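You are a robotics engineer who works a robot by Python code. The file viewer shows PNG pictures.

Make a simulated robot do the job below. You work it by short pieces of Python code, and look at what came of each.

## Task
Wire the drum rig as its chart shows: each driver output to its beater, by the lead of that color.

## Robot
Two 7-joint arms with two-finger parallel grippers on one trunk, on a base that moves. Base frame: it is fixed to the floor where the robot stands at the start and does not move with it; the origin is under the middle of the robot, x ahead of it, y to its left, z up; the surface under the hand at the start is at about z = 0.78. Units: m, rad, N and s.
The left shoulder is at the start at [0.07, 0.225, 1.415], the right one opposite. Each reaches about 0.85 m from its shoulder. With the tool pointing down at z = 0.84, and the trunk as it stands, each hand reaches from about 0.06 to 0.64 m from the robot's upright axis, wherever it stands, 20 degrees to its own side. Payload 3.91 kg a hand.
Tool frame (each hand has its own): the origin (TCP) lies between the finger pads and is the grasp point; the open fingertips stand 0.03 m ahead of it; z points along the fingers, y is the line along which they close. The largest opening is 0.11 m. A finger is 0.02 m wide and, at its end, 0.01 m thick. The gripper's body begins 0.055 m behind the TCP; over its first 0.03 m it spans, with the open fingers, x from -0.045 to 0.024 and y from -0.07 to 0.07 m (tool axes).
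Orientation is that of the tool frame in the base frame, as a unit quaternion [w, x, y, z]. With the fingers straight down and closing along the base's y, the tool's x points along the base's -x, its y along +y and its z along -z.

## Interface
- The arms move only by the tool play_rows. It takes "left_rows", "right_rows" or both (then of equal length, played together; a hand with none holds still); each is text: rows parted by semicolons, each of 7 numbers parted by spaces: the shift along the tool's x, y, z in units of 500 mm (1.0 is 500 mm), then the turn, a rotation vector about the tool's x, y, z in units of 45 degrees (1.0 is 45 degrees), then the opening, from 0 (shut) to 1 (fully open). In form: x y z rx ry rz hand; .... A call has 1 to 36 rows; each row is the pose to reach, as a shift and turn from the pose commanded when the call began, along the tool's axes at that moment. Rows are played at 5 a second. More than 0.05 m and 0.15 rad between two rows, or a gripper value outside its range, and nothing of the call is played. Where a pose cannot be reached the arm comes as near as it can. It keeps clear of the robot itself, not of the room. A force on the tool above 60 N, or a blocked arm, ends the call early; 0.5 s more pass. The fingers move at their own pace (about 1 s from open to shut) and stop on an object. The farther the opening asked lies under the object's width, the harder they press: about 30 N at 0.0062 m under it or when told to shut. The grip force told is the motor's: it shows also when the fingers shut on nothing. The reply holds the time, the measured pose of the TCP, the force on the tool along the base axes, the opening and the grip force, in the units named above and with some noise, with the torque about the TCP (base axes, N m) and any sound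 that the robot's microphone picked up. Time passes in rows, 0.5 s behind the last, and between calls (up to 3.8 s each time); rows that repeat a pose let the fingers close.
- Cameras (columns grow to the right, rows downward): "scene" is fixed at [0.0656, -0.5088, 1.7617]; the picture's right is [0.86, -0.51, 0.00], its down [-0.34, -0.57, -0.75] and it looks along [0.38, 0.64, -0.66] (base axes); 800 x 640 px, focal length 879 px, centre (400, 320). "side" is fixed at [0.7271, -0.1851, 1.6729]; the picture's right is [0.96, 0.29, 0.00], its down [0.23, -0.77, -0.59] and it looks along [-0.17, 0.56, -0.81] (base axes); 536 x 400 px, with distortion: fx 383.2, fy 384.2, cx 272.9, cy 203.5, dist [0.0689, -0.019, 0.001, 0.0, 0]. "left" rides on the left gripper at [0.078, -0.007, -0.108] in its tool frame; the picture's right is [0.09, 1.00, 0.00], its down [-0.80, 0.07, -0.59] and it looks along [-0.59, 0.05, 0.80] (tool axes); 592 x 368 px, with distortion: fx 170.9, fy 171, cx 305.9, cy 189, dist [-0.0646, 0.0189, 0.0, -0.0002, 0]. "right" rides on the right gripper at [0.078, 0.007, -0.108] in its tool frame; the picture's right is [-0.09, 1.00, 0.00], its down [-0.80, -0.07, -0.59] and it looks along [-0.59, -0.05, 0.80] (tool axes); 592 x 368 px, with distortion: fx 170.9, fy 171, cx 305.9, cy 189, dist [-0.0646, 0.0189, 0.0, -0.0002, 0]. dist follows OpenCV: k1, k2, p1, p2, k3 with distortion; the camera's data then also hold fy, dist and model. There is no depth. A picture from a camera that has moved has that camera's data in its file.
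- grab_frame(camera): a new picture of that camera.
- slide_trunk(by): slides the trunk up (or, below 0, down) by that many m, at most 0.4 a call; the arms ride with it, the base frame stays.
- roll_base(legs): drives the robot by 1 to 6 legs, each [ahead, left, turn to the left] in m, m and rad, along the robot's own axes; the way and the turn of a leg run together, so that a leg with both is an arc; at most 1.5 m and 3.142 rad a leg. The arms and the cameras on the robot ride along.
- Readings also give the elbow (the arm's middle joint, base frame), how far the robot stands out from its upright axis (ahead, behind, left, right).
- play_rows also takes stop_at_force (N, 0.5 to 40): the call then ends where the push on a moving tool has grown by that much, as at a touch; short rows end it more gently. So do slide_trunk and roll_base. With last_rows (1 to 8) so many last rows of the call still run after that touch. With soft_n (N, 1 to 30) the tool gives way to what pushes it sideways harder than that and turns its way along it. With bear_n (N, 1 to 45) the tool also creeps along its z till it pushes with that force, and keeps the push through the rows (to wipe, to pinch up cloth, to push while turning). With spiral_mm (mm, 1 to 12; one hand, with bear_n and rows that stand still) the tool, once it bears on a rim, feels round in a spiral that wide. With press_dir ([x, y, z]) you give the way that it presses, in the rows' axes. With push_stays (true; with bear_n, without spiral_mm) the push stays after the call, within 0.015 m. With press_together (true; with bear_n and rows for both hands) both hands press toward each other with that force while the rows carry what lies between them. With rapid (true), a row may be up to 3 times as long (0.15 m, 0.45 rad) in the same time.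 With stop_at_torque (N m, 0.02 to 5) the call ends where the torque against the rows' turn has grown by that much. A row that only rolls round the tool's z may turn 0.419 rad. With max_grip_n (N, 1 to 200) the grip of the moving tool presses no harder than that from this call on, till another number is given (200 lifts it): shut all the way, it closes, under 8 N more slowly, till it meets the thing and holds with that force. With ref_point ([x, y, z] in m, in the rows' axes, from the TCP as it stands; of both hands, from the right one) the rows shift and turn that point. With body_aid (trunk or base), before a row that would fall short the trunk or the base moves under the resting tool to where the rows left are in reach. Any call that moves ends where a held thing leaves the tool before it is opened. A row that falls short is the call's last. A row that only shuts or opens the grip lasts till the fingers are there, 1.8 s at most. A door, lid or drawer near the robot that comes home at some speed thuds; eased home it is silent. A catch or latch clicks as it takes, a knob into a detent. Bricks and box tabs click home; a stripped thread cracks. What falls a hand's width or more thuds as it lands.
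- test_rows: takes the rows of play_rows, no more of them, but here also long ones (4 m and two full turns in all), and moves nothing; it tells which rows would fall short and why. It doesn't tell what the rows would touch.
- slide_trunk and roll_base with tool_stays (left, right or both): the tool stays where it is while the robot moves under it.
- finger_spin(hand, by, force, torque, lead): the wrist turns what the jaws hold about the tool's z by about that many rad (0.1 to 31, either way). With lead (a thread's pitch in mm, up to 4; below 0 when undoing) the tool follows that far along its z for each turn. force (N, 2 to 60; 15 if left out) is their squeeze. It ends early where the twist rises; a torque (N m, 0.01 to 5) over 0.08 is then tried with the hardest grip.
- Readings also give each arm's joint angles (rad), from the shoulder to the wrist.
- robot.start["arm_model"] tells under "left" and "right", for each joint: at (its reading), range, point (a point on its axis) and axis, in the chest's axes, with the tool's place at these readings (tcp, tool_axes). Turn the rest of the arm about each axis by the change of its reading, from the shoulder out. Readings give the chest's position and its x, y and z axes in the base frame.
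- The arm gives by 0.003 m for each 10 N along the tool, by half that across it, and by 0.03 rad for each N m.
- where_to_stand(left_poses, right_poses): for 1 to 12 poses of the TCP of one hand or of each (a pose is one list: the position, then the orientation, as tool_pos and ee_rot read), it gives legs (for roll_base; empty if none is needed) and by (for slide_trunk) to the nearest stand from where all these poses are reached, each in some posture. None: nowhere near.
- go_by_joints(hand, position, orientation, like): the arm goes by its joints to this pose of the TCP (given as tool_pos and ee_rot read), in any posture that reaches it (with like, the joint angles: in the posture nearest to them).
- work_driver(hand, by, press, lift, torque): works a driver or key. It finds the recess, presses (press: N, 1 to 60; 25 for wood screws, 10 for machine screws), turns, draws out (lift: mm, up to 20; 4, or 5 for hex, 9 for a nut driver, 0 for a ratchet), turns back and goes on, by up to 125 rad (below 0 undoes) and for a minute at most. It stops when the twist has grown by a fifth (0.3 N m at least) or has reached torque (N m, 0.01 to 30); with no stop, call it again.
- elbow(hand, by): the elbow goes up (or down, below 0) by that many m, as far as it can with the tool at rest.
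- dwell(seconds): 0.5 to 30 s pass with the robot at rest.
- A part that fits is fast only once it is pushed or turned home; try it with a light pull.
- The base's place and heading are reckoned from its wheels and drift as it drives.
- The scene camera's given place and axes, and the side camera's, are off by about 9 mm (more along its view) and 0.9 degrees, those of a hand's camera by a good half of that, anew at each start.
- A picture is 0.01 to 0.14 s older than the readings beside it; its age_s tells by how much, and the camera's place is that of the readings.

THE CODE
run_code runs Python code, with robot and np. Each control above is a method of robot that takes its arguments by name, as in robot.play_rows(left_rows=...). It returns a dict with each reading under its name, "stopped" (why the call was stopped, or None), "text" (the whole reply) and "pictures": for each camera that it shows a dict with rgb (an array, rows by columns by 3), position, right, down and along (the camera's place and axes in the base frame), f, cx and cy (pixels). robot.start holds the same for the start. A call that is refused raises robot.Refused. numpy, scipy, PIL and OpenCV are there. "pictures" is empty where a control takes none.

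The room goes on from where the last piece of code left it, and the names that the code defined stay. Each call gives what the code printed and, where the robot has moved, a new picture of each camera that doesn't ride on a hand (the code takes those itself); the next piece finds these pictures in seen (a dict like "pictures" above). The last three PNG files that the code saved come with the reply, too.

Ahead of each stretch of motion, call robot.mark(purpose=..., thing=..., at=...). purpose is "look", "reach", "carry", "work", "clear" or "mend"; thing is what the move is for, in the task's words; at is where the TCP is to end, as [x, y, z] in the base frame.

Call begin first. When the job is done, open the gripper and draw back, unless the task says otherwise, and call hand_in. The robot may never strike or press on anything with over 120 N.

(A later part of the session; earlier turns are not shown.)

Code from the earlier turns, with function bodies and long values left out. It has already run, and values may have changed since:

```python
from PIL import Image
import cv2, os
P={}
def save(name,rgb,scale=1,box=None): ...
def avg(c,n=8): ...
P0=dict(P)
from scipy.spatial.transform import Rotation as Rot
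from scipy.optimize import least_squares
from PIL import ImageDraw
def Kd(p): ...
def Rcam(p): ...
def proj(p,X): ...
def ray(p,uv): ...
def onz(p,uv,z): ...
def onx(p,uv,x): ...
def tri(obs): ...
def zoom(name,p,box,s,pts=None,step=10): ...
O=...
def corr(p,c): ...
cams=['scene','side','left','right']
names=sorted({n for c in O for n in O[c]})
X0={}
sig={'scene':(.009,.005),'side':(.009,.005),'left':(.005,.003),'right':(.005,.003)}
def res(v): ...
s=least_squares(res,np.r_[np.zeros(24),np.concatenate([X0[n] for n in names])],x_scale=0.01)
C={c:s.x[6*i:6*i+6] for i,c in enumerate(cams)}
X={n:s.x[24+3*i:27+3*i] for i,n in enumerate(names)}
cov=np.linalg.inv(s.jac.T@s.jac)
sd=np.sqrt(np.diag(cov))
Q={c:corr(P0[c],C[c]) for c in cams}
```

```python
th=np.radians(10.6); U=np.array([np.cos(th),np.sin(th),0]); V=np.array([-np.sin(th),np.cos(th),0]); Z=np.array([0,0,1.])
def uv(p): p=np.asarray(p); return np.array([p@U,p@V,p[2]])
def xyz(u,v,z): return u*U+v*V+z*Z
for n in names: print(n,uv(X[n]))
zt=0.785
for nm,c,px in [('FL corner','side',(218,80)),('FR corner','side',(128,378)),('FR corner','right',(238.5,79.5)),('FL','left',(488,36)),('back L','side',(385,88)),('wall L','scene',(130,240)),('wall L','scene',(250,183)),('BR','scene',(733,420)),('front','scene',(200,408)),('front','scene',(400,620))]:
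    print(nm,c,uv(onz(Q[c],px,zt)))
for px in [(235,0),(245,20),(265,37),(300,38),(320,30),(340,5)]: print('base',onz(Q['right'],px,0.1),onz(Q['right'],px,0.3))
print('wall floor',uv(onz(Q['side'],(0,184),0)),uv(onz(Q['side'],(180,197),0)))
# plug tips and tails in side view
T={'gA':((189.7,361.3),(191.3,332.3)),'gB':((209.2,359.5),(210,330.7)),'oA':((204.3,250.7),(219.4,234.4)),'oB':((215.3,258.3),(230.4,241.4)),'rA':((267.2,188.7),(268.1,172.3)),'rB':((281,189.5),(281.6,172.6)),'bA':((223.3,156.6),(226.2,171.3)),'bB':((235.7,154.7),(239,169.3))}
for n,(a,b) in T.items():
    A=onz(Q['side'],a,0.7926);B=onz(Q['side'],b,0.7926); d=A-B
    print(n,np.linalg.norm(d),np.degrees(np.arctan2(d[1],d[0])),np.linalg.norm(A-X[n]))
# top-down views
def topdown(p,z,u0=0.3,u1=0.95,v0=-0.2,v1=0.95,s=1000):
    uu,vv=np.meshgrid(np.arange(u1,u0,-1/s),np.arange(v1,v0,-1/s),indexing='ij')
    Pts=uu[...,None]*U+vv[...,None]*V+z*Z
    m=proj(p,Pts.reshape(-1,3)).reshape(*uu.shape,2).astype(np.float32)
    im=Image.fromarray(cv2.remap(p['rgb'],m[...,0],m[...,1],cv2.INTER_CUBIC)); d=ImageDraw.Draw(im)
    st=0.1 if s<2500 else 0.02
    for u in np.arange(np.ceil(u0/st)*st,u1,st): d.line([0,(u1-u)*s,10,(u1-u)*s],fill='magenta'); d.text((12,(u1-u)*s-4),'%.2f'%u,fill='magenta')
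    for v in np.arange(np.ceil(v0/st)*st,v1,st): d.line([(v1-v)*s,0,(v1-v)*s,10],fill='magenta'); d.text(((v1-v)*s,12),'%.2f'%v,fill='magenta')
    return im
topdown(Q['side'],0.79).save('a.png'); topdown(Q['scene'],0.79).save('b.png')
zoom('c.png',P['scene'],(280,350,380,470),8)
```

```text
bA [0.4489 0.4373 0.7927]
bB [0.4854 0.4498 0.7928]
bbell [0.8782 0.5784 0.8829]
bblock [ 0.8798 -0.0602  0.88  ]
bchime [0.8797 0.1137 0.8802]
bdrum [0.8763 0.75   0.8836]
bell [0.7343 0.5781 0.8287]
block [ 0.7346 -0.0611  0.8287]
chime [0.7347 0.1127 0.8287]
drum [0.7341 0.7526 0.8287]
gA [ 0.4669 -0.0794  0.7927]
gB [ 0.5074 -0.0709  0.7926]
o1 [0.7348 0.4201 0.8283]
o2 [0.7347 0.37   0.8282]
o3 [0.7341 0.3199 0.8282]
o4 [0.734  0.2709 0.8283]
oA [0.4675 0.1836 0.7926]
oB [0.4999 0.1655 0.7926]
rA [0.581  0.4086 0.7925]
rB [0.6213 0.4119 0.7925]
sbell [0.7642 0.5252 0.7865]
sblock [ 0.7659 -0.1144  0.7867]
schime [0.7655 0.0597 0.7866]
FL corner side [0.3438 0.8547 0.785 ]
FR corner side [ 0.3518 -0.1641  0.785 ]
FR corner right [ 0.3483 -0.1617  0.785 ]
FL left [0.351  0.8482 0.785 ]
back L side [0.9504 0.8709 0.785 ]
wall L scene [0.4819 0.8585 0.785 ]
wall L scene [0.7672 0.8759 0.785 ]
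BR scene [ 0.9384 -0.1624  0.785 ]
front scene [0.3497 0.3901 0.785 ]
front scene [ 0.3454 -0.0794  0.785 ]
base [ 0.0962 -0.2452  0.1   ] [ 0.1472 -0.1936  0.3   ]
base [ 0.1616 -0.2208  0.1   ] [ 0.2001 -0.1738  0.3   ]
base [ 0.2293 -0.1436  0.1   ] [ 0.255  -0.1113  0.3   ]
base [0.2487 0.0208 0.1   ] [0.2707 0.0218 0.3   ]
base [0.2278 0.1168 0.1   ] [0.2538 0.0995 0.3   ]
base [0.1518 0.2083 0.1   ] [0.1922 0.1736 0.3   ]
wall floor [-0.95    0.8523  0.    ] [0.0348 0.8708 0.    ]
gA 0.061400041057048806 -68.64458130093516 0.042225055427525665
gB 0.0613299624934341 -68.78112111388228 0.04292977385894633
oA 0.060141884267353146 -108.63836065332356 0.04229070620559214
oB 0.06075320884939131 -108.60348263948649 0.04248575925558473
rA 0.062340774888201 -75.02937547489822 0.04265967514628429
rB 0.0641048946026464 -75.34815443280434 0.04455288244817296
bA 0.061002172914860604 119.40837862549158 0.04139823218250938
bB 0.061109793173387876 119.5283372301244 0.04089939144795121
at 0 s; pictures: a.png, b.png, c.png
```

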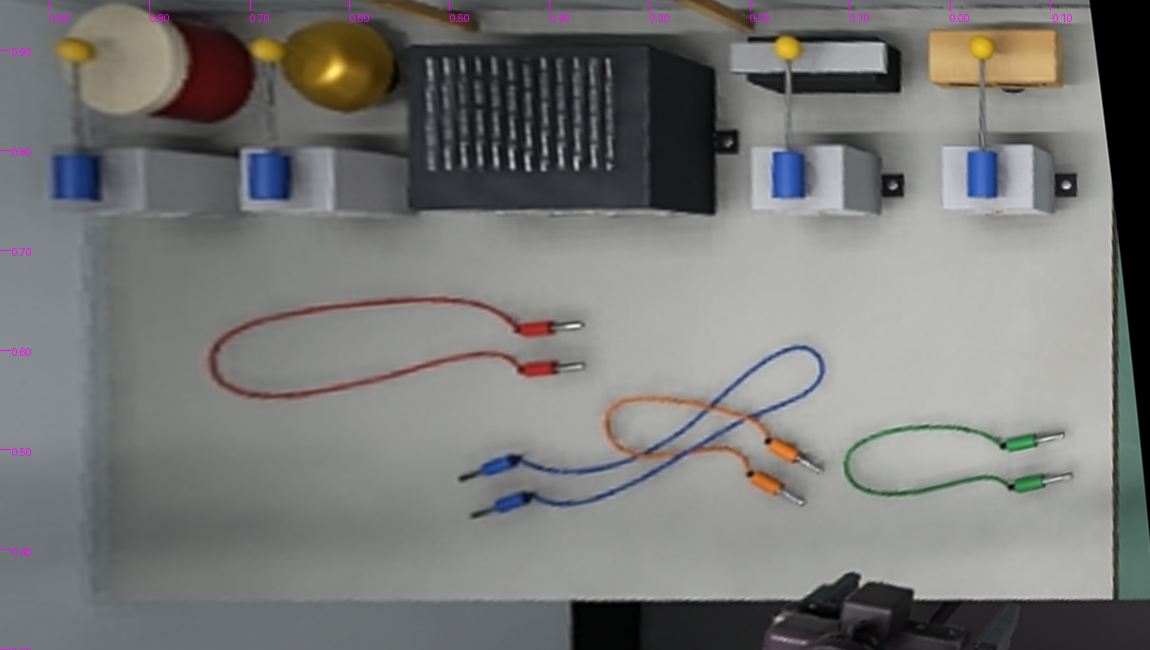

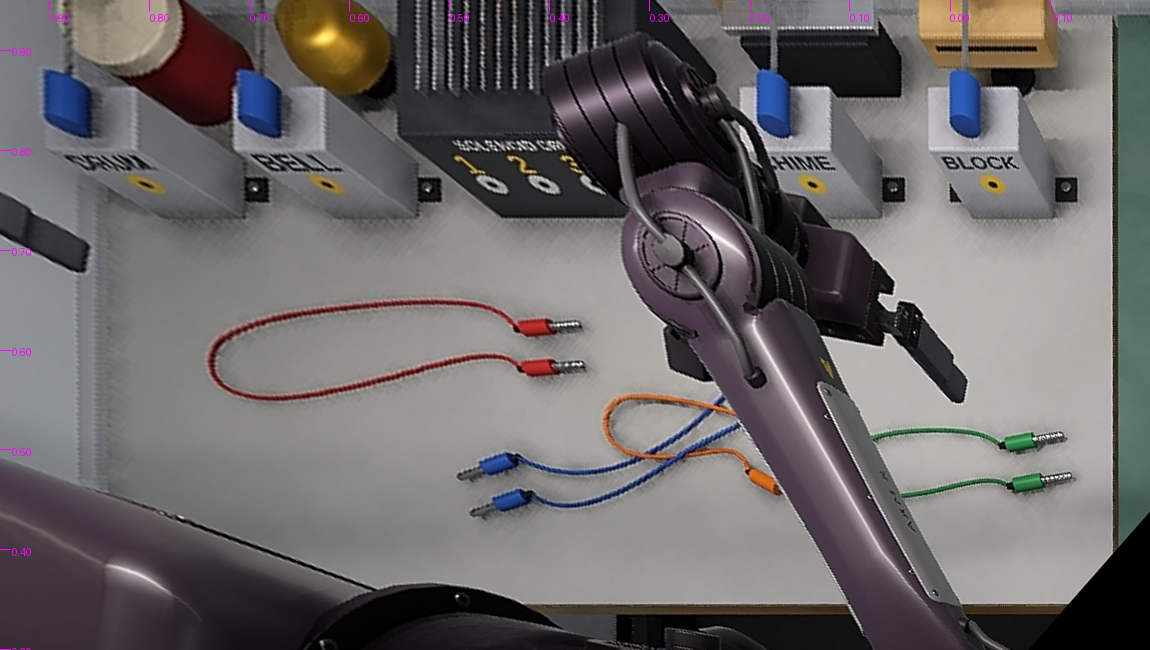

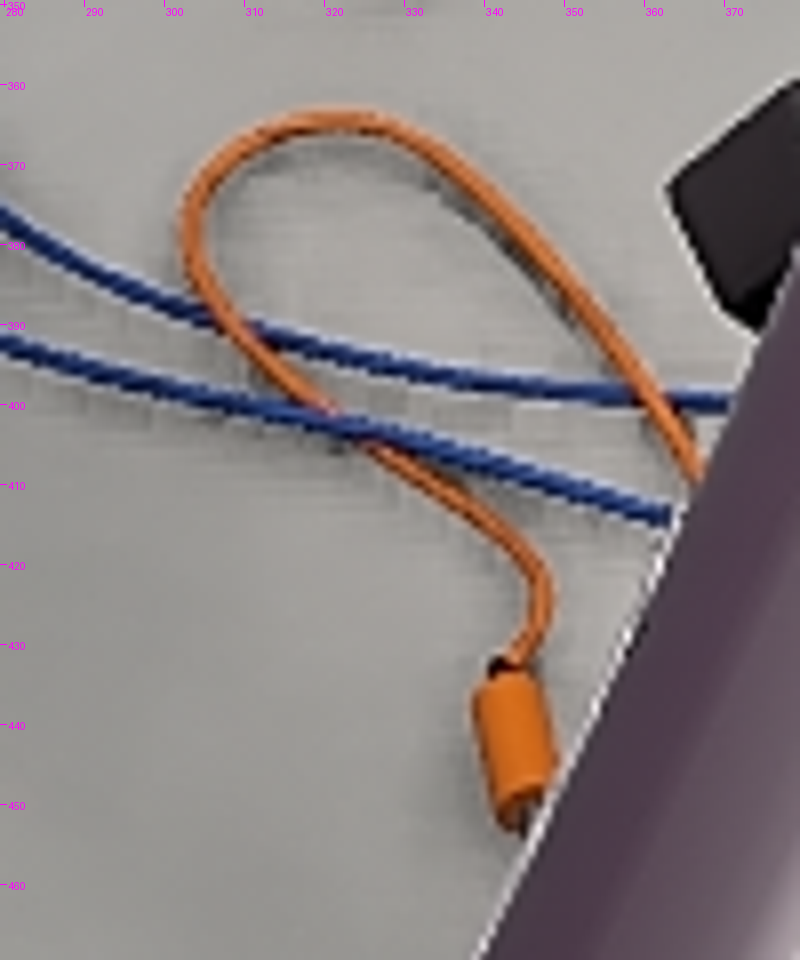

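```python
AM=robot.start['arm_model']
def fk(h,q):
    m=AM[h]; R=np.eye(3); t=np.zeros(3); pts=[]; axs=[]
    for i in range(7):
        a=np.array(m['axis'][i]);a=a/np.linalg.norm(a);p=np.array(m['point'][i])
        pts.append(R@p+t); axs.append(R@a)
        Ri=Rot.from_rotvec(a*(q[i]-m['at'][i])).as_matrix()
        t=t+R@(p-Ri@p); R=R@Ri
    return R@np.array(m['tcp'])+t, R@np.array(m['tool_axes']).T, np.array(pts), np.array(axs)
print(fk('left',AM['left']['at'])[:2])
ALPHA=np.radians(20)
def Rtool(yaw,al=None):
    al=ALPHA if al is None else al
    d=np.array([np.cos(yaw),np.sin(yaw),0]); y=np.array([-d[1],d[0],0]); z=np.sin(al)*d-np.cos(al)*Z
    return np.array([np.cross(y,z),y,z]).T
def ik(h,p,R,q0,w=0.002):
    lo,hi=np.array(AM[h]['range']).T; lo=lo+0.05;hi=hi-0.05
    def f(q):
        a,b,_,_=fk(h,q); return np.r_[a-p,0.3*Rot.from_matrix(b@R.T).as_rotvec(),w*(q-q0)]
    s=least_squares(f,np.clip(q0,lo+1e-3,hi-1e-3),bounds=(lo,hi),max_nfev=60)
    return s.x,np.linalg.norm(s.fun[:6])
yaws=dict(g=np.radians(-68.7),o=np.radians(-108.6),r=np.radians(-75.2),b=np.radians(119.5))
def quat(R): x=Rot.from_matrix(R).as_quat(); return [x[3],x[0],x[1],x[2]]
def pose_plug(c,yaw):
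    R=Rtool(yaw); return c-R@np.array([0,0,0.027]),R
PO={n:pose_plug(X[n],yaws[n[0]]) for n in ['gA','gB','oA','oB','rA','rB','bA','bB']}
for n in ['o1','o2','o3','o4','bell','drum','chime','block']: PO[n]=pose_plug(X[n]-0.014*U,th)
def pl(n): return list(map(float,PO[n][0]))+list(map(float,quat(PO[n][1])))
print(robot.where_to_stand(left_poses=[pl(n) for n in ['rA','rB','o2','drum','bell','o1']],right_poses=[pl(n) for n in ['oA','oB','bA','bB','o3','o4','chime','block']])['text'])
print(robot.where_to_stand(left_poses=[pl(n) for n in ['rA','rB','o2','drum','bell','o1','gB']],right_poses=[pl(n) for n in ['oA','oB','bA','bB','o3','o4','chime','block']])['text'])
seeds={'left':[np.array(AM['left']['at']),np.array([0.8,0.3,0,1.2,0,-1,0]),np.array([0.8,0.8,-0.8,1.2,0,-1,0]),np.array([1.2,1.2,-1.2,1.2,-0.8,0,1])],'right':[np.array(AM['right']['at']),np.array([0.8,0.3,0,1.2,0,-1,0]),np.array([0.8,0.8,-0.8,1.2,0,-1,0]),np.array([1.2,1.2,-1.2,1.2,-0.8,0,1])]}
def stand(u,v,hd,dz,lst):
    Rb=Rot.from_euler('z',th+hd).as_matrix(); c=xyz(u,v,1.415+dz)
    for h,ns in lst.items():
        for n in ns:
            best=min((ik(h,Rb.T@(PO[n][0]-c),Rb.T@PO[n][1],s0) for s0 in seeds[h]),key=lambda a:round(a[1],3))
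            el=uv(c+Rb@fk(h,best[0])[2][3])
            print(h,n,'%.3f'%best[1],best[0].round(2),el.round(2))
stand(0.06,0.24,0,-0.2,{'left':['rA','rB','o2','drum','bell','o1','gB','o3'],'right':['oA','bA','bB','o3','o4','chime','block','gB','o1']})
```

```text
(array([ 0.3522,  0.5033, -0.2371]), array([[-1.    , -0.0011,  0.0043],
       [-0.001 ,  1.    ,  0.0032],
       [-0.0043,  0.0032, -1.    ]]))
legs: [[0.225, 0.3, 0.0]]
by: -0.1
legs: None
by: None
left rA 0.000 [ 0.36 -0.35  0.5   1.52 -0.52 -1.85 -1.35] [0.24 0.37 0.96]
left rB 0.000 [ 0.51 -0.28  0.56  1.3  -0.71 -1.81 -1.17] [0.28 0.39 0.97]
left o2 0.000 [ 1.06  0.33 -0.97  1.   -1.22 -0.76  1.85] [0.38 0.54 1.08]
left drum 0.000 [ 1.18  0.66 -0.72  0.29 -1.08 -0.44  0.84] [0.36 0.64 1.14]
left bell 0.000 [ 1.01  0.69 -0.89  0.99 -1.18 -0.53  1.52] [0.34 0.64 1.1 ]
left o1 0.000 [ 1.04  0.44 -0.95  1.05 -1.22 -0.71  1.79] [0.37 0.57 1.09]
left gB 0.037 [ 1.05 -0.35 -1.38  0.83 -1.02 -0.46  1.06] [0.37 0.34 1.08]
left o3 0.000 [ 1.07  0.21 -0.98  0.93 -1.2  -0.81  1.87] [0.39 0.51 1.09]
right oA 0.046 [ 0.24  0.01 -0.65  1.55  0.   -1.96  2.69] [0.21 0.02 0.93]
right bA 0.000 [ 0.83 -0.2  -1.04  1.04 -1.42 -0.68  0.55] [0.35 0.09 1.03]
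right bB 0.000 [ 0.78 -0.35 -0.71  0.79 -1.37 -0.96  0.23] [0.33 0.13 1.03]
right o3 0.000 [ 0.83 -0.34 -0.54  0.73  0.06 -1.31  0.57] [0.34 0.12 1.04]
right o4 0.000 [ 0.74 -0.23 -0.5   0.93  0.04 -1.38  0.5 ] [0.33 0.09 1.01]
right chime 0.000 [ 0.56 -0.04 -0.22  1.24 -0.07 -1.46  0.3 ] [0.3  0.03 0.97]
right block 0.000 [ 0.54  0.07  0.18  1.26 -0.24 -1.46  0.05] [ 0.3  -0.01  0.97]
right gB 0.000 [ 0.08  0.48 -0.39  1.85  0.51 -1.84  1.27] [ 0.17 -0.12  0.95]
right o1 0.049 [ 0.99 -0.35 -0.79  0.59 -0.55 -1.13  1.35] [0.37 0.13 1.08]
at 0 s; pictures: scene, side
```

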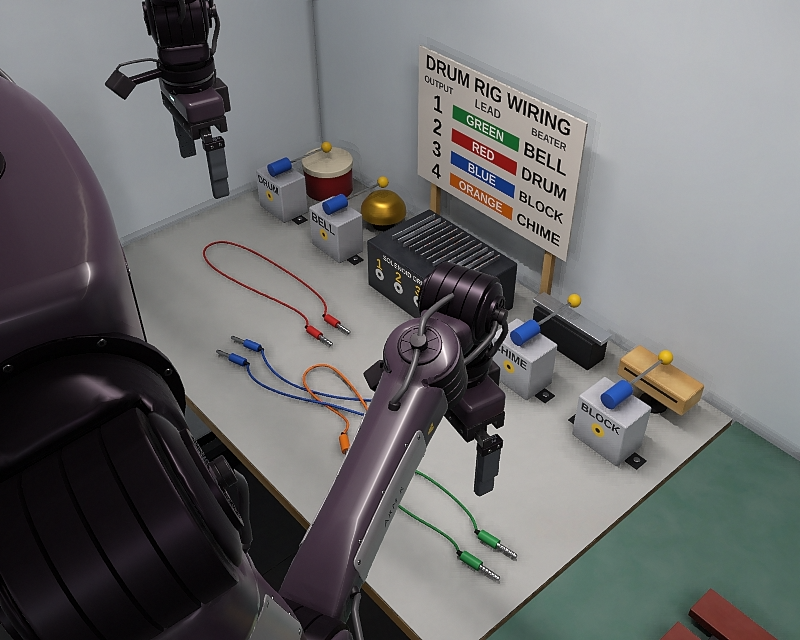

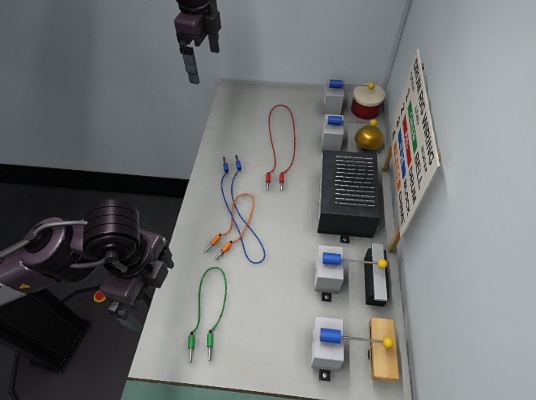

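```python
def setPO():
    global PO
    PO={n:pose_plug(X[n],yaws[n[0]]) for n in ['gA','gB','oA','oB','rA','rB','bA','bB']}
    for n in ['o1','o2','o3','o4','bell','drum','chime','block']: PO[n]=pose_plug(X[n]-0.014*U,th)
ALPHA=np.radians(25); setPO()
for dz in [-0.1,-0.18]:
    print('dz',dz)
    stand(0.06,0.24,0,dz,{'left':['rA','o2','drum','oA','oB','o4','chime','gB'],'right':['oA','oB','bA','bB','o3','o4','block']})
print('A')
stand(0.06,0.12,0,-0.18,{'left':['gA','gB','o1','bell','chime']})
```

```text
dz -0.1
left rA 0.000 [ 0.84  0.63 -1.16  1.08 -1.08 -0.04  0.28] [0.32 0.62 1.15]
left o2 0.000 [ 0.87  0.33 -1.04  0.95 -0.77 -0.74  1.56] [0.35 0.54 1.14]
left drum 0.000 [ 0.78  0.42  0.42  0.44 -0.35 -0.91 -0.27] [0.33 0.59 1.14]
left oA 0.000 [ 0.88  0.22 -1.36  1.14 -1.17 -0.19  0.2 ] [0.36 0.51 1.13]
left oB 0.000 [ 0.97  0.1  -1.44  0.93 -1.15 -0.07  0.17] [0.38 0.47 1.15]
left o4 0.000 [ 0.92  0.09 -1.08  0.78 -0.71 -0.82  1.58] [0.37 0.47 1.14]
left chime 0.023 [ 0.91 -0.35 -0.89  0.39 -0.26 -0.9   1.14] [0.35 0.34 1.16]
left gB 0.038 [ 0.76 -0.35 -1.24  0.67 -0.7  -0.54  0.57] [0.32 0.34 1.12]
right oA 0.000 [ 0.44 -0.04 -1.03  1.09  0.88 -1.96  2.08] [0.26 0.04 1.05]
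right oB 0.000 [ 0.49 -0.07 -0.95  0.98  0.89 -1.9   1.98] [0.28 0.05 1.06]
right bA 0.000 [ 0.33 -0.35 -0.46  0.94 -0.82 -1.19 -0.56] [0.23 0.12 1.06]
right bB 0.000 [ 0.64 -0.35 -0.63  0.59 -0.94 -0.89 -0.32] [0.31 0.13 1.1 ]
right o3 0.000 [ 0.95 -0.35 -0.85  0.29 -0.27 -0.87  1.1 ] [0.36 0.13 1.17]
right o4 0.000 [ 0.7  -0.23 -0.6   0.68  0.07 -1.03  0.57] [0.33 0.09 1.11]
right block 0.000 [ 0.45  0.15  0.07  1.08 -0.32 -1.09  0.21] [ 0.27 -0.03  1.06]
dz -0.18
left rA 0.000 [ 0.77  0.67 -0.84  1.27 -1.34 -0.21  0.36] [0.31 0.64 1.07]
left o2 0.000 [ 0.95  0.38 -0.96  1.12 -1.05 -0.82  1.76] [0.36 0.56 1.08]
left drum 0.000 [ 1.09  0.78 -0.97  0.54 -0.98 -0.19  1.08] [0.33 0.66 1.14]
left oA 0.000 [ 0.87  0.26 -1.13  1.33 -1.42 -0.3   0.33] [0.36 0.52 1.05]
left oB 0.000 [ 0.92  0.14 -1.12  1.12 -1.42 -0.29  0.24] [0.37 0.49 1.06]
left o4 0.000 [ 0.99  0.14 -1.    0.96 -1.   -0.92  1.79] [0.38 0.49 1.08]
left chime 0.002 [ 1.   -0.35 -0.81  0.48 -0.41 -1.08  1.22] [0.37 0.34 1.1 ]
left gB 0.022 [ 0.97 -0.35 -1.35  0.78 -0.92 -0.46  0.93] [0.36 0.34 1.08]
right oA 0.046 [ 0.3  -0.02 -0.69  1.4   0.   -1.96  2.71] [0.23 0.03 0.95]
right oB 0.037 [ 0.38 -0.03 -0.64  1.31  0.   -1.96  2.65] [0.25 0.03 0.96]
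right bA 0.000 [ 0.46 -0.35 -0.47  1.03 -1.36 -1.21  0.04] [0.27 0.12 0.99]
right bB 0.000 [ 0.65 -0.35 -0.55  0.81 -1.26 -1.05 -0.01] [0.31 0.13 1.02]
right o3 0.000 [ 0.77 -0.3  -0.63  0.78  0.1  -1.22  0.6 ] [0.33 0.11 1.04]
right o4 0.000 [ 0.68 -0.19 -0.58  0.97  0.08 -1.28  0.54] [0.32 0.08 1.02]
right block 0.000 [ 0.46  0.08  0.17  1.29 -0.3  -1.32  0.11] [ 0.28 -0.02  0.98]
A
left gA 0.000 [ 0.14 -0.32 -0.55  1.39 -0.59 -1.35 -0.22] [0.18 0.24 0.96]
left gB 0.000 [ 0.25 -0.35 -0.45  1.27 -0.63 -1.33 -0.24] [0.21 0.23 0.97]
left o1 0.000 [ 0.9   0.69 -0.87  1.14 -1.03 -0.6   1.54] [0.32 0.52 1.1 ]
left bell 0.000 [ 0.97  0.81 -0.87  0.81 -1.   -0.33  1.23] [0.31 0.55 1.13]
left chime 0.000 [ 1.01  0.04 -1.    0.86 -0.95 -0.95  1.75] [0.39 0.34 1.09]
at 0 s; pictures: none, as the robot has not moved
```

```python
from scipy.interpolate import PchipInterpolator
from scipy.spatial.transform import Slerp
def q2R(q): return Rot.from_quat([q[1],q[2],q[3],q[0]]).as_matrix()
def state(n=6):
    L=[robot.grab_frame(camera='side') for i in range(n)]
    S={}
    for h in ['left','right']:
        S[h]=(np.mean([l[h+'_tool_pos'] for l in L],0),Rot.from_matrix([q2R(l[h+'_ee_rot']) for l in L]).mean().as_matrix(),np.mean([l[h+'_grip_width'] for l in L]))
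    S['raw']=L
    return S
r=robot.grab_frame(camera='side'); print(r['text'])
r=robot.grab_frame(camera='side'); print(r['text'])
def path(p0,R0,g0,wps,n=None,vmax=0.042,wmax=0.135):
    # wps: list of (p,R,g); a smooth curve through them, eased at both ends
    ps=[p0]+[w[0] for w in wps]; Rs=[R0]+[w[1] for w in wps]; gs=[g0]+[w[2] for w in wps]
    d=[max(np.linalg.norm(ps[i+1]-ps[i])/vmax,Rot.from_matrix(Rs[i].T@Rs[i+1]).magnitude()/wmax,0.3) for i in range(len(wps))]
    s=np.r_[0,np.cumsum(d)]
    fp=PchipInterpolator(s,np.array(ps)); sl=Slerp(s,Rot.from_matrix(Rs)); 
    N=n or int(np.ceil(s[-1]))+2
    while True:
        w=np.ones(N); 
        if N>=4: w[0]=0.5; w[-1]=0.35; w[-2]=0.75
        t=np.minimum(np.cumsum(w)/w.sum()*s[-1],s[-1])
        pp=fp(t); RR=sl(t).as_matrix(); gg=np.interp(t,s,gs)
        dp=np.linalg.norm(np.diff(np.vstack([p0,pp]),axis=0),axis=1).max()
        allR=np.concatenate([R0[None],RR]); dr=max(Rot.from_matrix(allR[i].T@allR[i+1]).magnitude() for i in range(N))
        if (dp<0.048 and dr<0.145) or n: break
        N+=1
    return list(zip(pp,RR,gg))
def rows(p0,R0,pts):
    out=[];prev=np.zeros(3)
    for p,R,g in pts:
        rv=Rot.from_matrix(R0.T@R).as_rotvec()
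        out.append(' '.join('%.5f'%x for x in np.r_[R0.T@(p-p0)/0.5,rv/(np.pi/4),np.clip(g,0,1)]))
    return '; '.join(out)
def brief(r,hs=('left','right')):
    print('stopped:',r['stopped'],'t',r.get('time_s'))
    for h in hs: print(h,r[h+'_tool_pos'],'F',r[h+'_wrist_force'],'T',r[h+'_torque'],'w',r[h+'_grip_width'],r[h+'_grasp_force'],'q',r[h+'_joint angles'],'elb',r[h+'_elbow'])
    print('chest',r['chest position'],'base',r['robot x, y, heading'],'out',r['stands out'])
    known=('left_','right_','time_s','trunk travel','robot x','stands out','chest')
    for l in r['text'].split('\n'):
        if not l.startswith(known): print('>>',l)
G={'left':1.0,'right':1.0}
def plan(W,n=None,**kw):
    S=state(); pts={h:path(S[h][0],S[h][1],G[h],W[h],n,**kw) for h in W}
    N=max(len(v) for v in pts.values())
    pts={h:(pts[h] if len(pts[h])==N else path(S[h][0],S[h][1],G[h],W[h],N,**kw)) for h in W}
    return {h+'_rows':rows(S[h][0],S[h][1],pts[h]) for h in W},N
def move(W,n=None,test=False,vmax=0.042,wmax=0.135,**kw):
    a,N=plan(W,n,vmax=vmax,wmax=wmax)
    if test:
        print(N,robot.test_rows(**a)['text']); return
    r=robot.play_rows(**a,**kw)
    for h in W: G[h]=W[h][-1][2]
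    brief(r,list(W)); return r
stand(0,0,-th,-0.18,{'left':['oA','oB','o4','chime']})
```

```text
taken
taken
left oA 0.000 [ 0.73  0.98 -0.94  1.45 -1.42  0.03 -0.03] [0.28 0.42 1.11]
left oB 0.000 [ 0.87  0.88 -1.06  1.3  -1.42  0.05 -0.05] [0.31 0.39 1.11]
left o4 0.000 [ 0.89  0.78 -0.82  1.03 -1.01 -0.56  1.55] [0.32 0.37 1.11]
left chime 0.000 [ 0.97  0.49 -0.91  0.99 -1.01 -0.76  1.73] [0.36 0.29 1.09]
at 0 s; pictures: none, as the robot has not moved
```

```python
r=robot.grab_frame(camera='left'); print(r.keys())
for i in range(5):
    p=robot.grab_frame(camera='left')['pictures']['left']; print(p['position'],p['along'],p['right'],p['age_s'])
print(robot.start['left_tool_pos'],robot.start['left_ee_rot'])
for h in ['left','right']:
    R=q2R(robot.start[h+'_ee_rot']); print(R.T@(P0[h]['position']-robot.start[h+'_tool_pos']),'\n',R.T@Rcam(P0[h]))
```

```text
dict_keys(['stopped', 'text', 'taken', 'pictures'])
[0.2822 0.5037 1.2808] [ 0.5918  0.052  -0.8044] [-0.0886  0.996  -0.0007] 0.036
[0.2822 0.5037 1.2808] [ 0.5918  0.052  -0.8044] [-0.0886  0.996  -0.0007] 0.036
[0.2822 0.5037 1.2808] [ 0.5918  0.052  -0.8044] [-0.0886  0.996  -0.0007] 0.036
[0.2822 0.5037 1.2808] [ 0.5918  0.052  -0.8044] [-0.0886  0.996  -0.0007] 0.036
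[0.2822 0.5037 1.2808] [ 0.5918  0.052  -0.8044] [-0.0886  0.996  -0.0007] 0.036
[0.3589, 0.5085, 1.1742] [-0.001, -0.001, 1.0, -0.001]
[ 0.0769 -0.0049 -0.1064] 
 [[ 0.0866 -0.8001 -0.5935]
 [ 0.9962  0.0689  0.0525]
 [-0.0011 -0.5959  0.8031]]
[ 0.0762  0.0064 -0.109 ] 
 [[-0.088  -0.8009 -0.5923]
 [ 0.9961 -0.0712 -0.0518]
 [-0.0007 -0.5946  0.804 ]]
at 0 s; pictures: none, as the robot has not moved
```

```python
MT={h:[np.array([0.078,-0.007 if h=='left' else 0.007,-0.108]),q2R(robot.start[h+'_ee_rot']).T@Rcam(P0[h])] for h in ['left','right']}
def tool_of(h,p):
    R=Rcam(p)@MT[h][1].T; return p['position']-R@MT[h][0],R
def state():
    return {h:tool_of(h,robot.grab_frame(camera=h)['pictures'][h]) for h in ['left','right']}
print(state())
DZ=-0.17
pg,Rg=PO['oB']
preL=pg-0.06*Rg[:,2]+0.02*Z
WL=[(preL-DZ*Z,Rg,0.3)]
WR=[(np.array([0.36,-0.22,1.20]),Rtool(0,0),1.0)]
print(WL[0][0])
move({'left':WL,'right':WR},test=True)
```

```text
{'left': (array([0.36  , 0.5106, 1.1726]), array([[-1.   , -0.002, -0.002],
       [-0.002,  1.   , -0.002],
       [ 0.002, -0.002, -1.   ]])), 'right': (array([0.4436, 0.0174, 1.0451]), array([[-1.   , -0.   , -0.002],
       [ 0.   ,  1.   , -0.002],
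       [ 0.002, -0.002, -1.   ]]))}
[0.4726 0.2894 1.0614]
17 right hand would fall short: row 3, 4, 5, 6, 7, 8, 9, 10, 11, 12, 13, 14, 15, 16, 17 (row 3: the arm would meet the robot's body; short by 0.017 m and 0.0 rad; another posture of the arm reaches the last pose; with body_aid the robot looks for a place from which the rows are in reach)
at 0 s; pictures: scene, side
```

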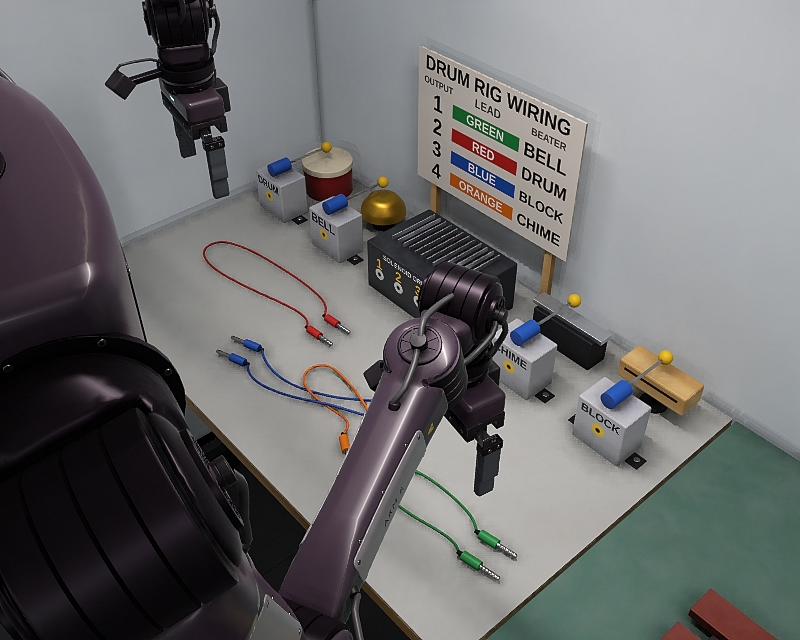

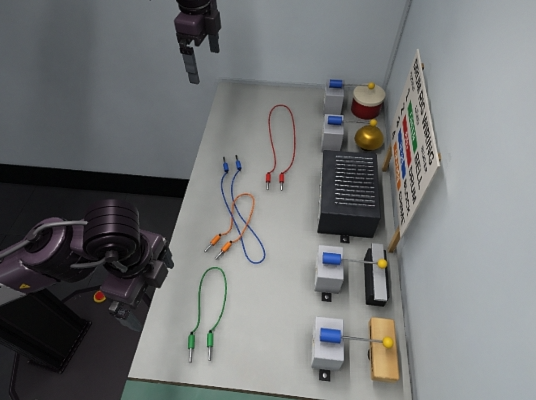

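```python
for p,yw in [((0.47,-0.2,1.15),0),((0.47,-0.2,1.15),0.5),((0.50,-0.18,1.15),0.0),((0.45,-0.22,1.15),0.8)]:
    WR=[(np.array(p),Rtool(yw),1.0)]
    move({'left':WL,'right':WR},test=True)
```

```text
17 right hand would fall short: row 10, 11, 12, 13, 14, 15, 16, 17 (row 10: the arm would meet the robot's body; short by 0.014 m and 0.017 rad; another posture of the arm reaches the last pose; with body_aid the robot looks for a place from which the rows are in reach)
17 right hand would fall short: row 2, 3, 4, 5, 6, 7, 8, 9, 10, 11, 12, 13, 14, 15, 16, 17 (row 2: the arm would meet the robot's body; short by 0.007 m and 0.017 rad; another posture of the arm reaches the last pose; with body_aid the robot looks for a place from which the rows are in reach)
17 right hand would fall short: row 11, 12, 13, 14, 15, 16, 17 (row 11: the arm would meet the robot's body; short by 0.005 m and 0.017 rad; another posture of the arm reaches the last pose; with body_aid the robot looks for a place from which the rows are in reach)
17 right hand would fall short: row 2, 3, 4, 5, 6, 7, 8, 9, 10, 11, 12, 13, 14, 15, 16, 17 (row 2: the arm would meet the robot's body; short by 0.017 m and 0.052 rad; another posture of the arm reaches the last pose; with body_aid the robot looks for a place from which the rows are in reach)
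at 0 s; pictures: scene, side
```

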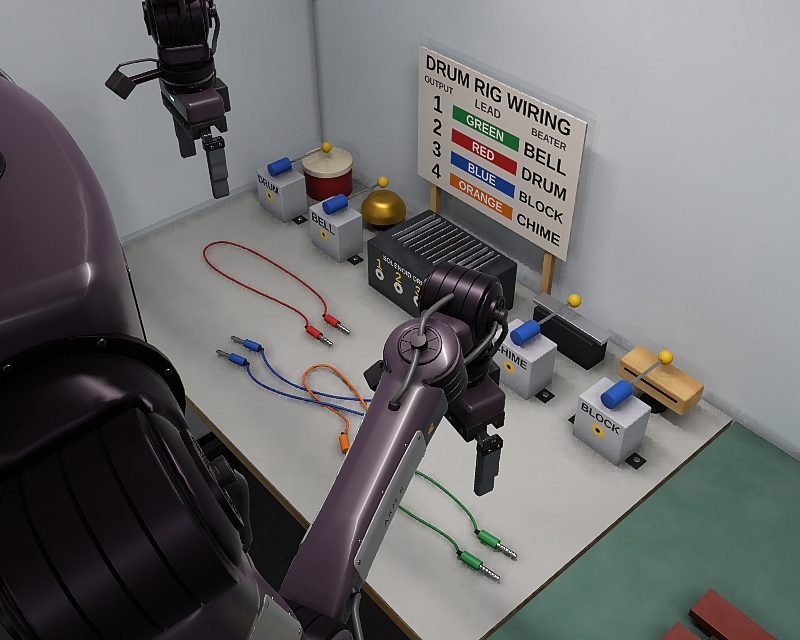

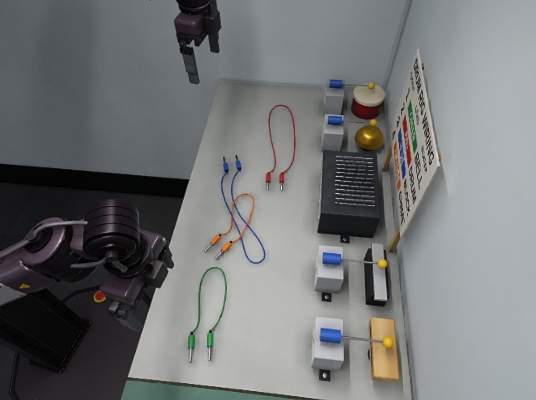

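```python
for p,yw,al in [((0.50,-0.26,1.15),0,0.43),((0.50,-0.22,1.15),-0.3,0.43),((0.52,-0.2,1.16),0.0,0.3),((0.48,-0.3,1.15),-0.3,0.2)]:
    WR=[(np.array(p),Rtool(yw,al),1.0)]
    move({'left':WL,'right':WR},test=True)
print(ik('right',np.array([0.42,-0.2,1.15-1.415]),Rtool(1.0),np.array([0.5,0.7,-0.8,1.5,-1.2,-0.4,1.0])))
```

```text
17 right hand would fall short: row 7, 8, 9, 10, 11, 12, 13, 14, 15, 16, 17 (row 7: the arm would meet the robot's body; short by 0.016 m and 0.017 rad; another posture of the arm reaches the last pose; with body_aid the robot looks for a place from which the rows are in reach)
17 every row is in reach
17 right hand would fall short: row 6, 7, 8, 9, 10, 11, 12, 13, 14, 15, 16, 17 (row 6: the arm would meet the robot's body; short by 0.006 m and 0.0 rad; another posture of the arm reaches the last pose; with body_aid the robot looks for a place from which the rows are in reach)
17 right hand would fall short: row 6, 7, 8, 9, 10, 11, 12, 13, 14, 15, 16, 17 (row 6: the arm would meet the robot's body; short by 0.02 m and 0.017 rad; another posture of the arm reaches the last pose; with body_aid the robot looks for a place from which the rows are in reach)
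(array([ 0.6858,  1.1163, -0.632 ,  2.1536, -1.4161, -0.1652,  1.3809]), np.float64(2.3005897421785136e-05))
at 0 s; pictures: scene, side
```

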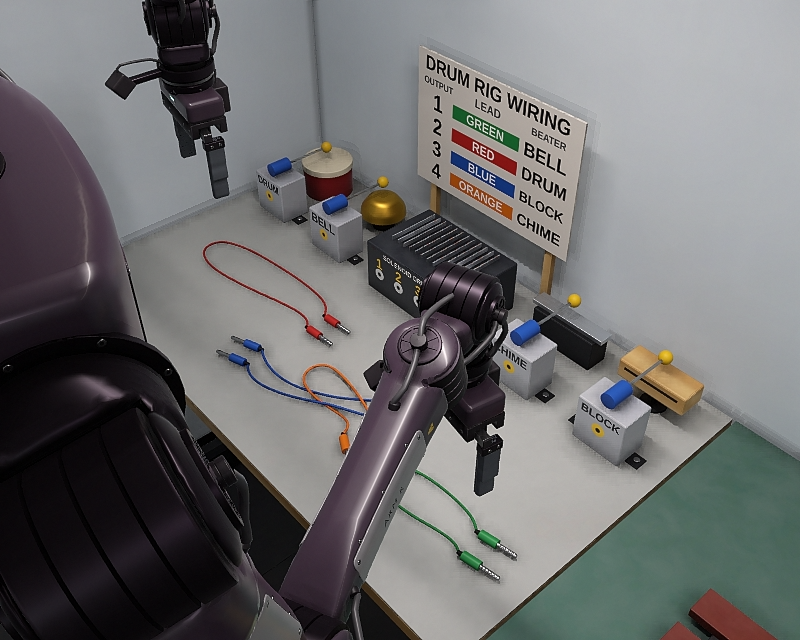

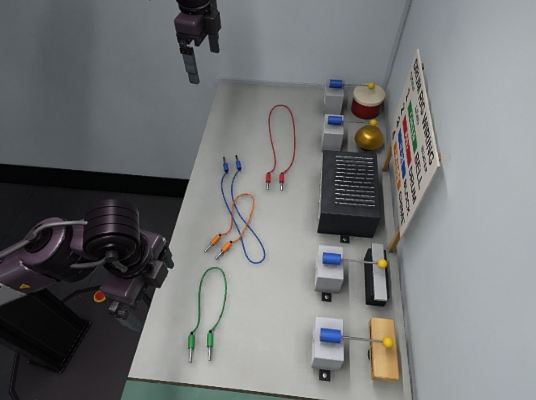

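```python
pR=np.array([0.46,-0.18,1.14]); RR=Rtool(1.0)
qR,e=ik('right',pR-[0,0,1.415],RR,np.array([0.6,1.0,-0.9,1.8,-1.2,-0.1,1.2])); print(qR,e,fk('right',qR)[2][3])
robot.mark(purpose='clear',thing='right hand out of the way of the orange lead',at=pR.tolist())
r=robot.go_by_joints(hand='right',position=pR.tolist(),orientation=[float(x) for x in quat(RR)],like=qR.tolist()); brief(r,['right'])
LOG=[]
def logmount(r):
    S=state()
    for h in ['left','right']:
        R=q2R(r[h+'_ee_rot']); LOG.append((h,S[h][1].T@(np.array(r[h+'_tool_pos'])-S[h][0]),Rot.from_matrix(S[h][1].T@R).as_rotvec()))
        print('  mount',LOG[-1])
logmount(r)
robot.mark(purpose='reach',thing='orange lead plug',at=preL.tolist())
r=move({'left':WL}); logmount(r)
P1={c:avg(c,4) for c in cams}
save('a.png',P1['left']['rgb'],2); save('b.png',P1['right']['rgb'],2)
```

```text
[ 0.8535  0.9996 -0.8146  1.9934 -1.3949 -0.2071  1.3517] 1.0426884345276311e-05 [ 0.2066 -0.4726 -0.1047]
stopped: None t 4.0
right [0.4603, -0.1791, 1.1401] F [0.2, -0.4, -0.6] T [0.01, -0.01, 0.02] w 0.1101 0.0 q [0.892, 1.051, -0.871, 2.03, -1.353, -0.175, 1.367] elb [0.2042, -0.4785, 1.3237]
chest [0.0039, 0.0009, 1.4142] base [0.001, -0.0025, -0.003] out [0.527, 0.265, 0.579, 0.555]
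  mount ('left', array([ 0.0012, -0.0021, -0.0015]), array([-0.001 ,  0.0009, -0.    ]))
  mount ('right', array([-0.0001,  0.0011,  0.0009]), array([-0.0002, -0.0031,  0.0006]))
stopped: None t 8.8
left [0.4702, 0.2869, 1.062] F [0.5, -0.1, -0.5] T [-0.04, 0.0, -0.01] w 0.0334 0.0 q [-1.075, 2.361, 0.377, 1.627, -0.494, 0.686, 0.55] elb [0.2711, 0.4317, 1.5012]
chest [0.005, 0.0002, 1.4156] base [0.001, -0.0025, -0.003] out [0.554, 0.265, 0.508, 0.556]
>> left joints allow a turn about the tool's z of: [3.665, -2.443]
  mount ('left', array([-0.0011, -0.001 , -0.0003]), array([-0.0011, -0.002 ,  0.0006]))
  mount ('right', array([ 0.0003,  0.0006, -0.0004]), array([-0.0012, -0.0025,  0.0019]))
at 9 s; pictures: scene, side, a.png, b.png
```

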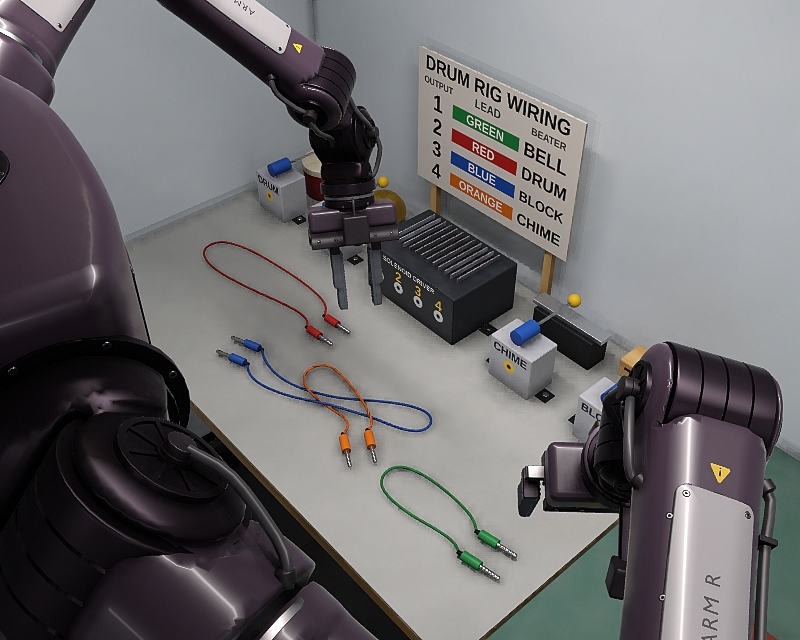

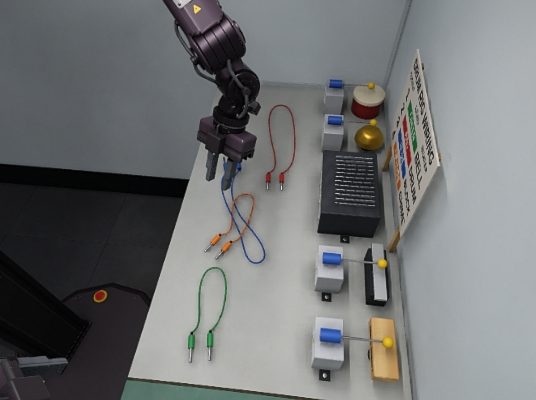

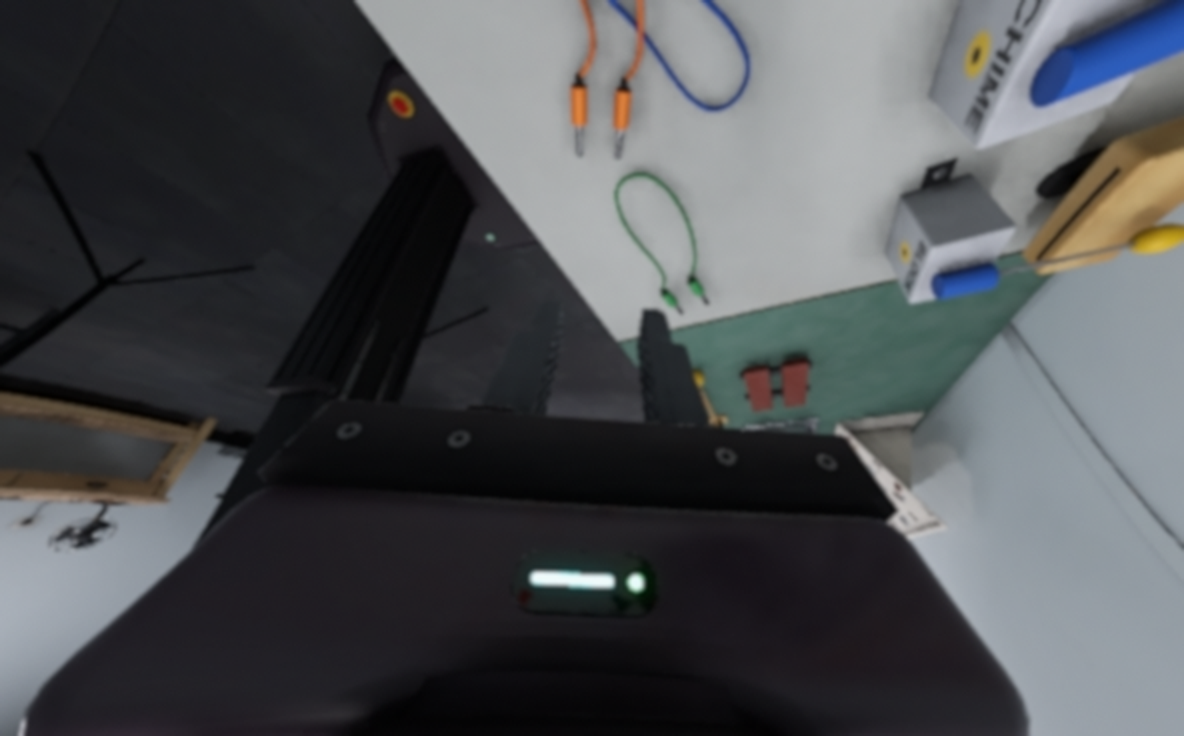

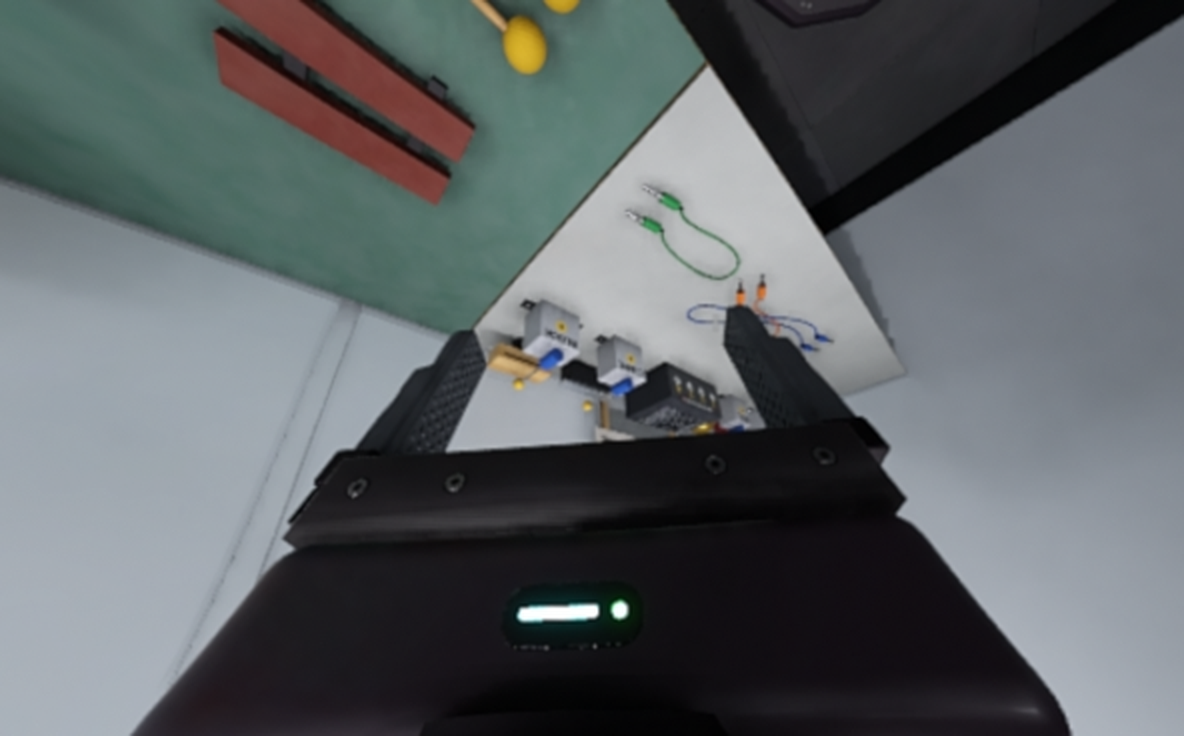

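```python
robot.mark(purpose='reach',thing='orange lead plug',at=preL.tolist())
r=robot.slide_trunk(by=DZ); brief(r); logmount(r)
P2={c:avg(c,4) for c in cams}
for nm,PP,h in [('a.png',P1,'left'),('b.png',P2,'left')]:
    q=corr(PP[h],C[h]); zoom(nm,q,(200,0,592,220),3,proj(q,list(X.values())),20)
q=corr(P2['right'],C['right']); zoom('c.png',q,(220,60,460,230),5,proj(q,list(X.values())),20)
```

```text
stopped: None t 11.5
left [0.4704, 0.2873, 0.8926] F [0.5, -0.4, -0.3] T [0.0, 0.0, 0.0] w 0.0334 0.0 q [-1.075, 2.36, 0.382, 1.627, -0.501, 0.686, 0.548] elb [0.2721, 0.4304, 1.3317]
right [0.4609, -0.1811, 0.971] F [0.4, 0.2, 1.2] T [-0.03, 0.01, -0.02] w 0.1101 0.0 q [0.915, 1.063, -0.897, 2.035, -1.34, -0.166, 1.372] elb [0.2048, -0.4783, 1.1593]
chest [0.0043, -0.0002, 1.2448] base [0.001, -0.0025, -0.003] out [0.553, 0.265, 0.509, 0.557]
  mount ('left', array([-0.0003,  0.0008, -0.0006]), array([-0.0012,  0.0001, -0.0004]))
  mount ('right', array([ 0.0002, -0.0002,  0.002 ]), array([ 0.0023, -0.0001, -0.0006]))
at 11 s; pictures: scene, side, a.png, b.png, c.png
```

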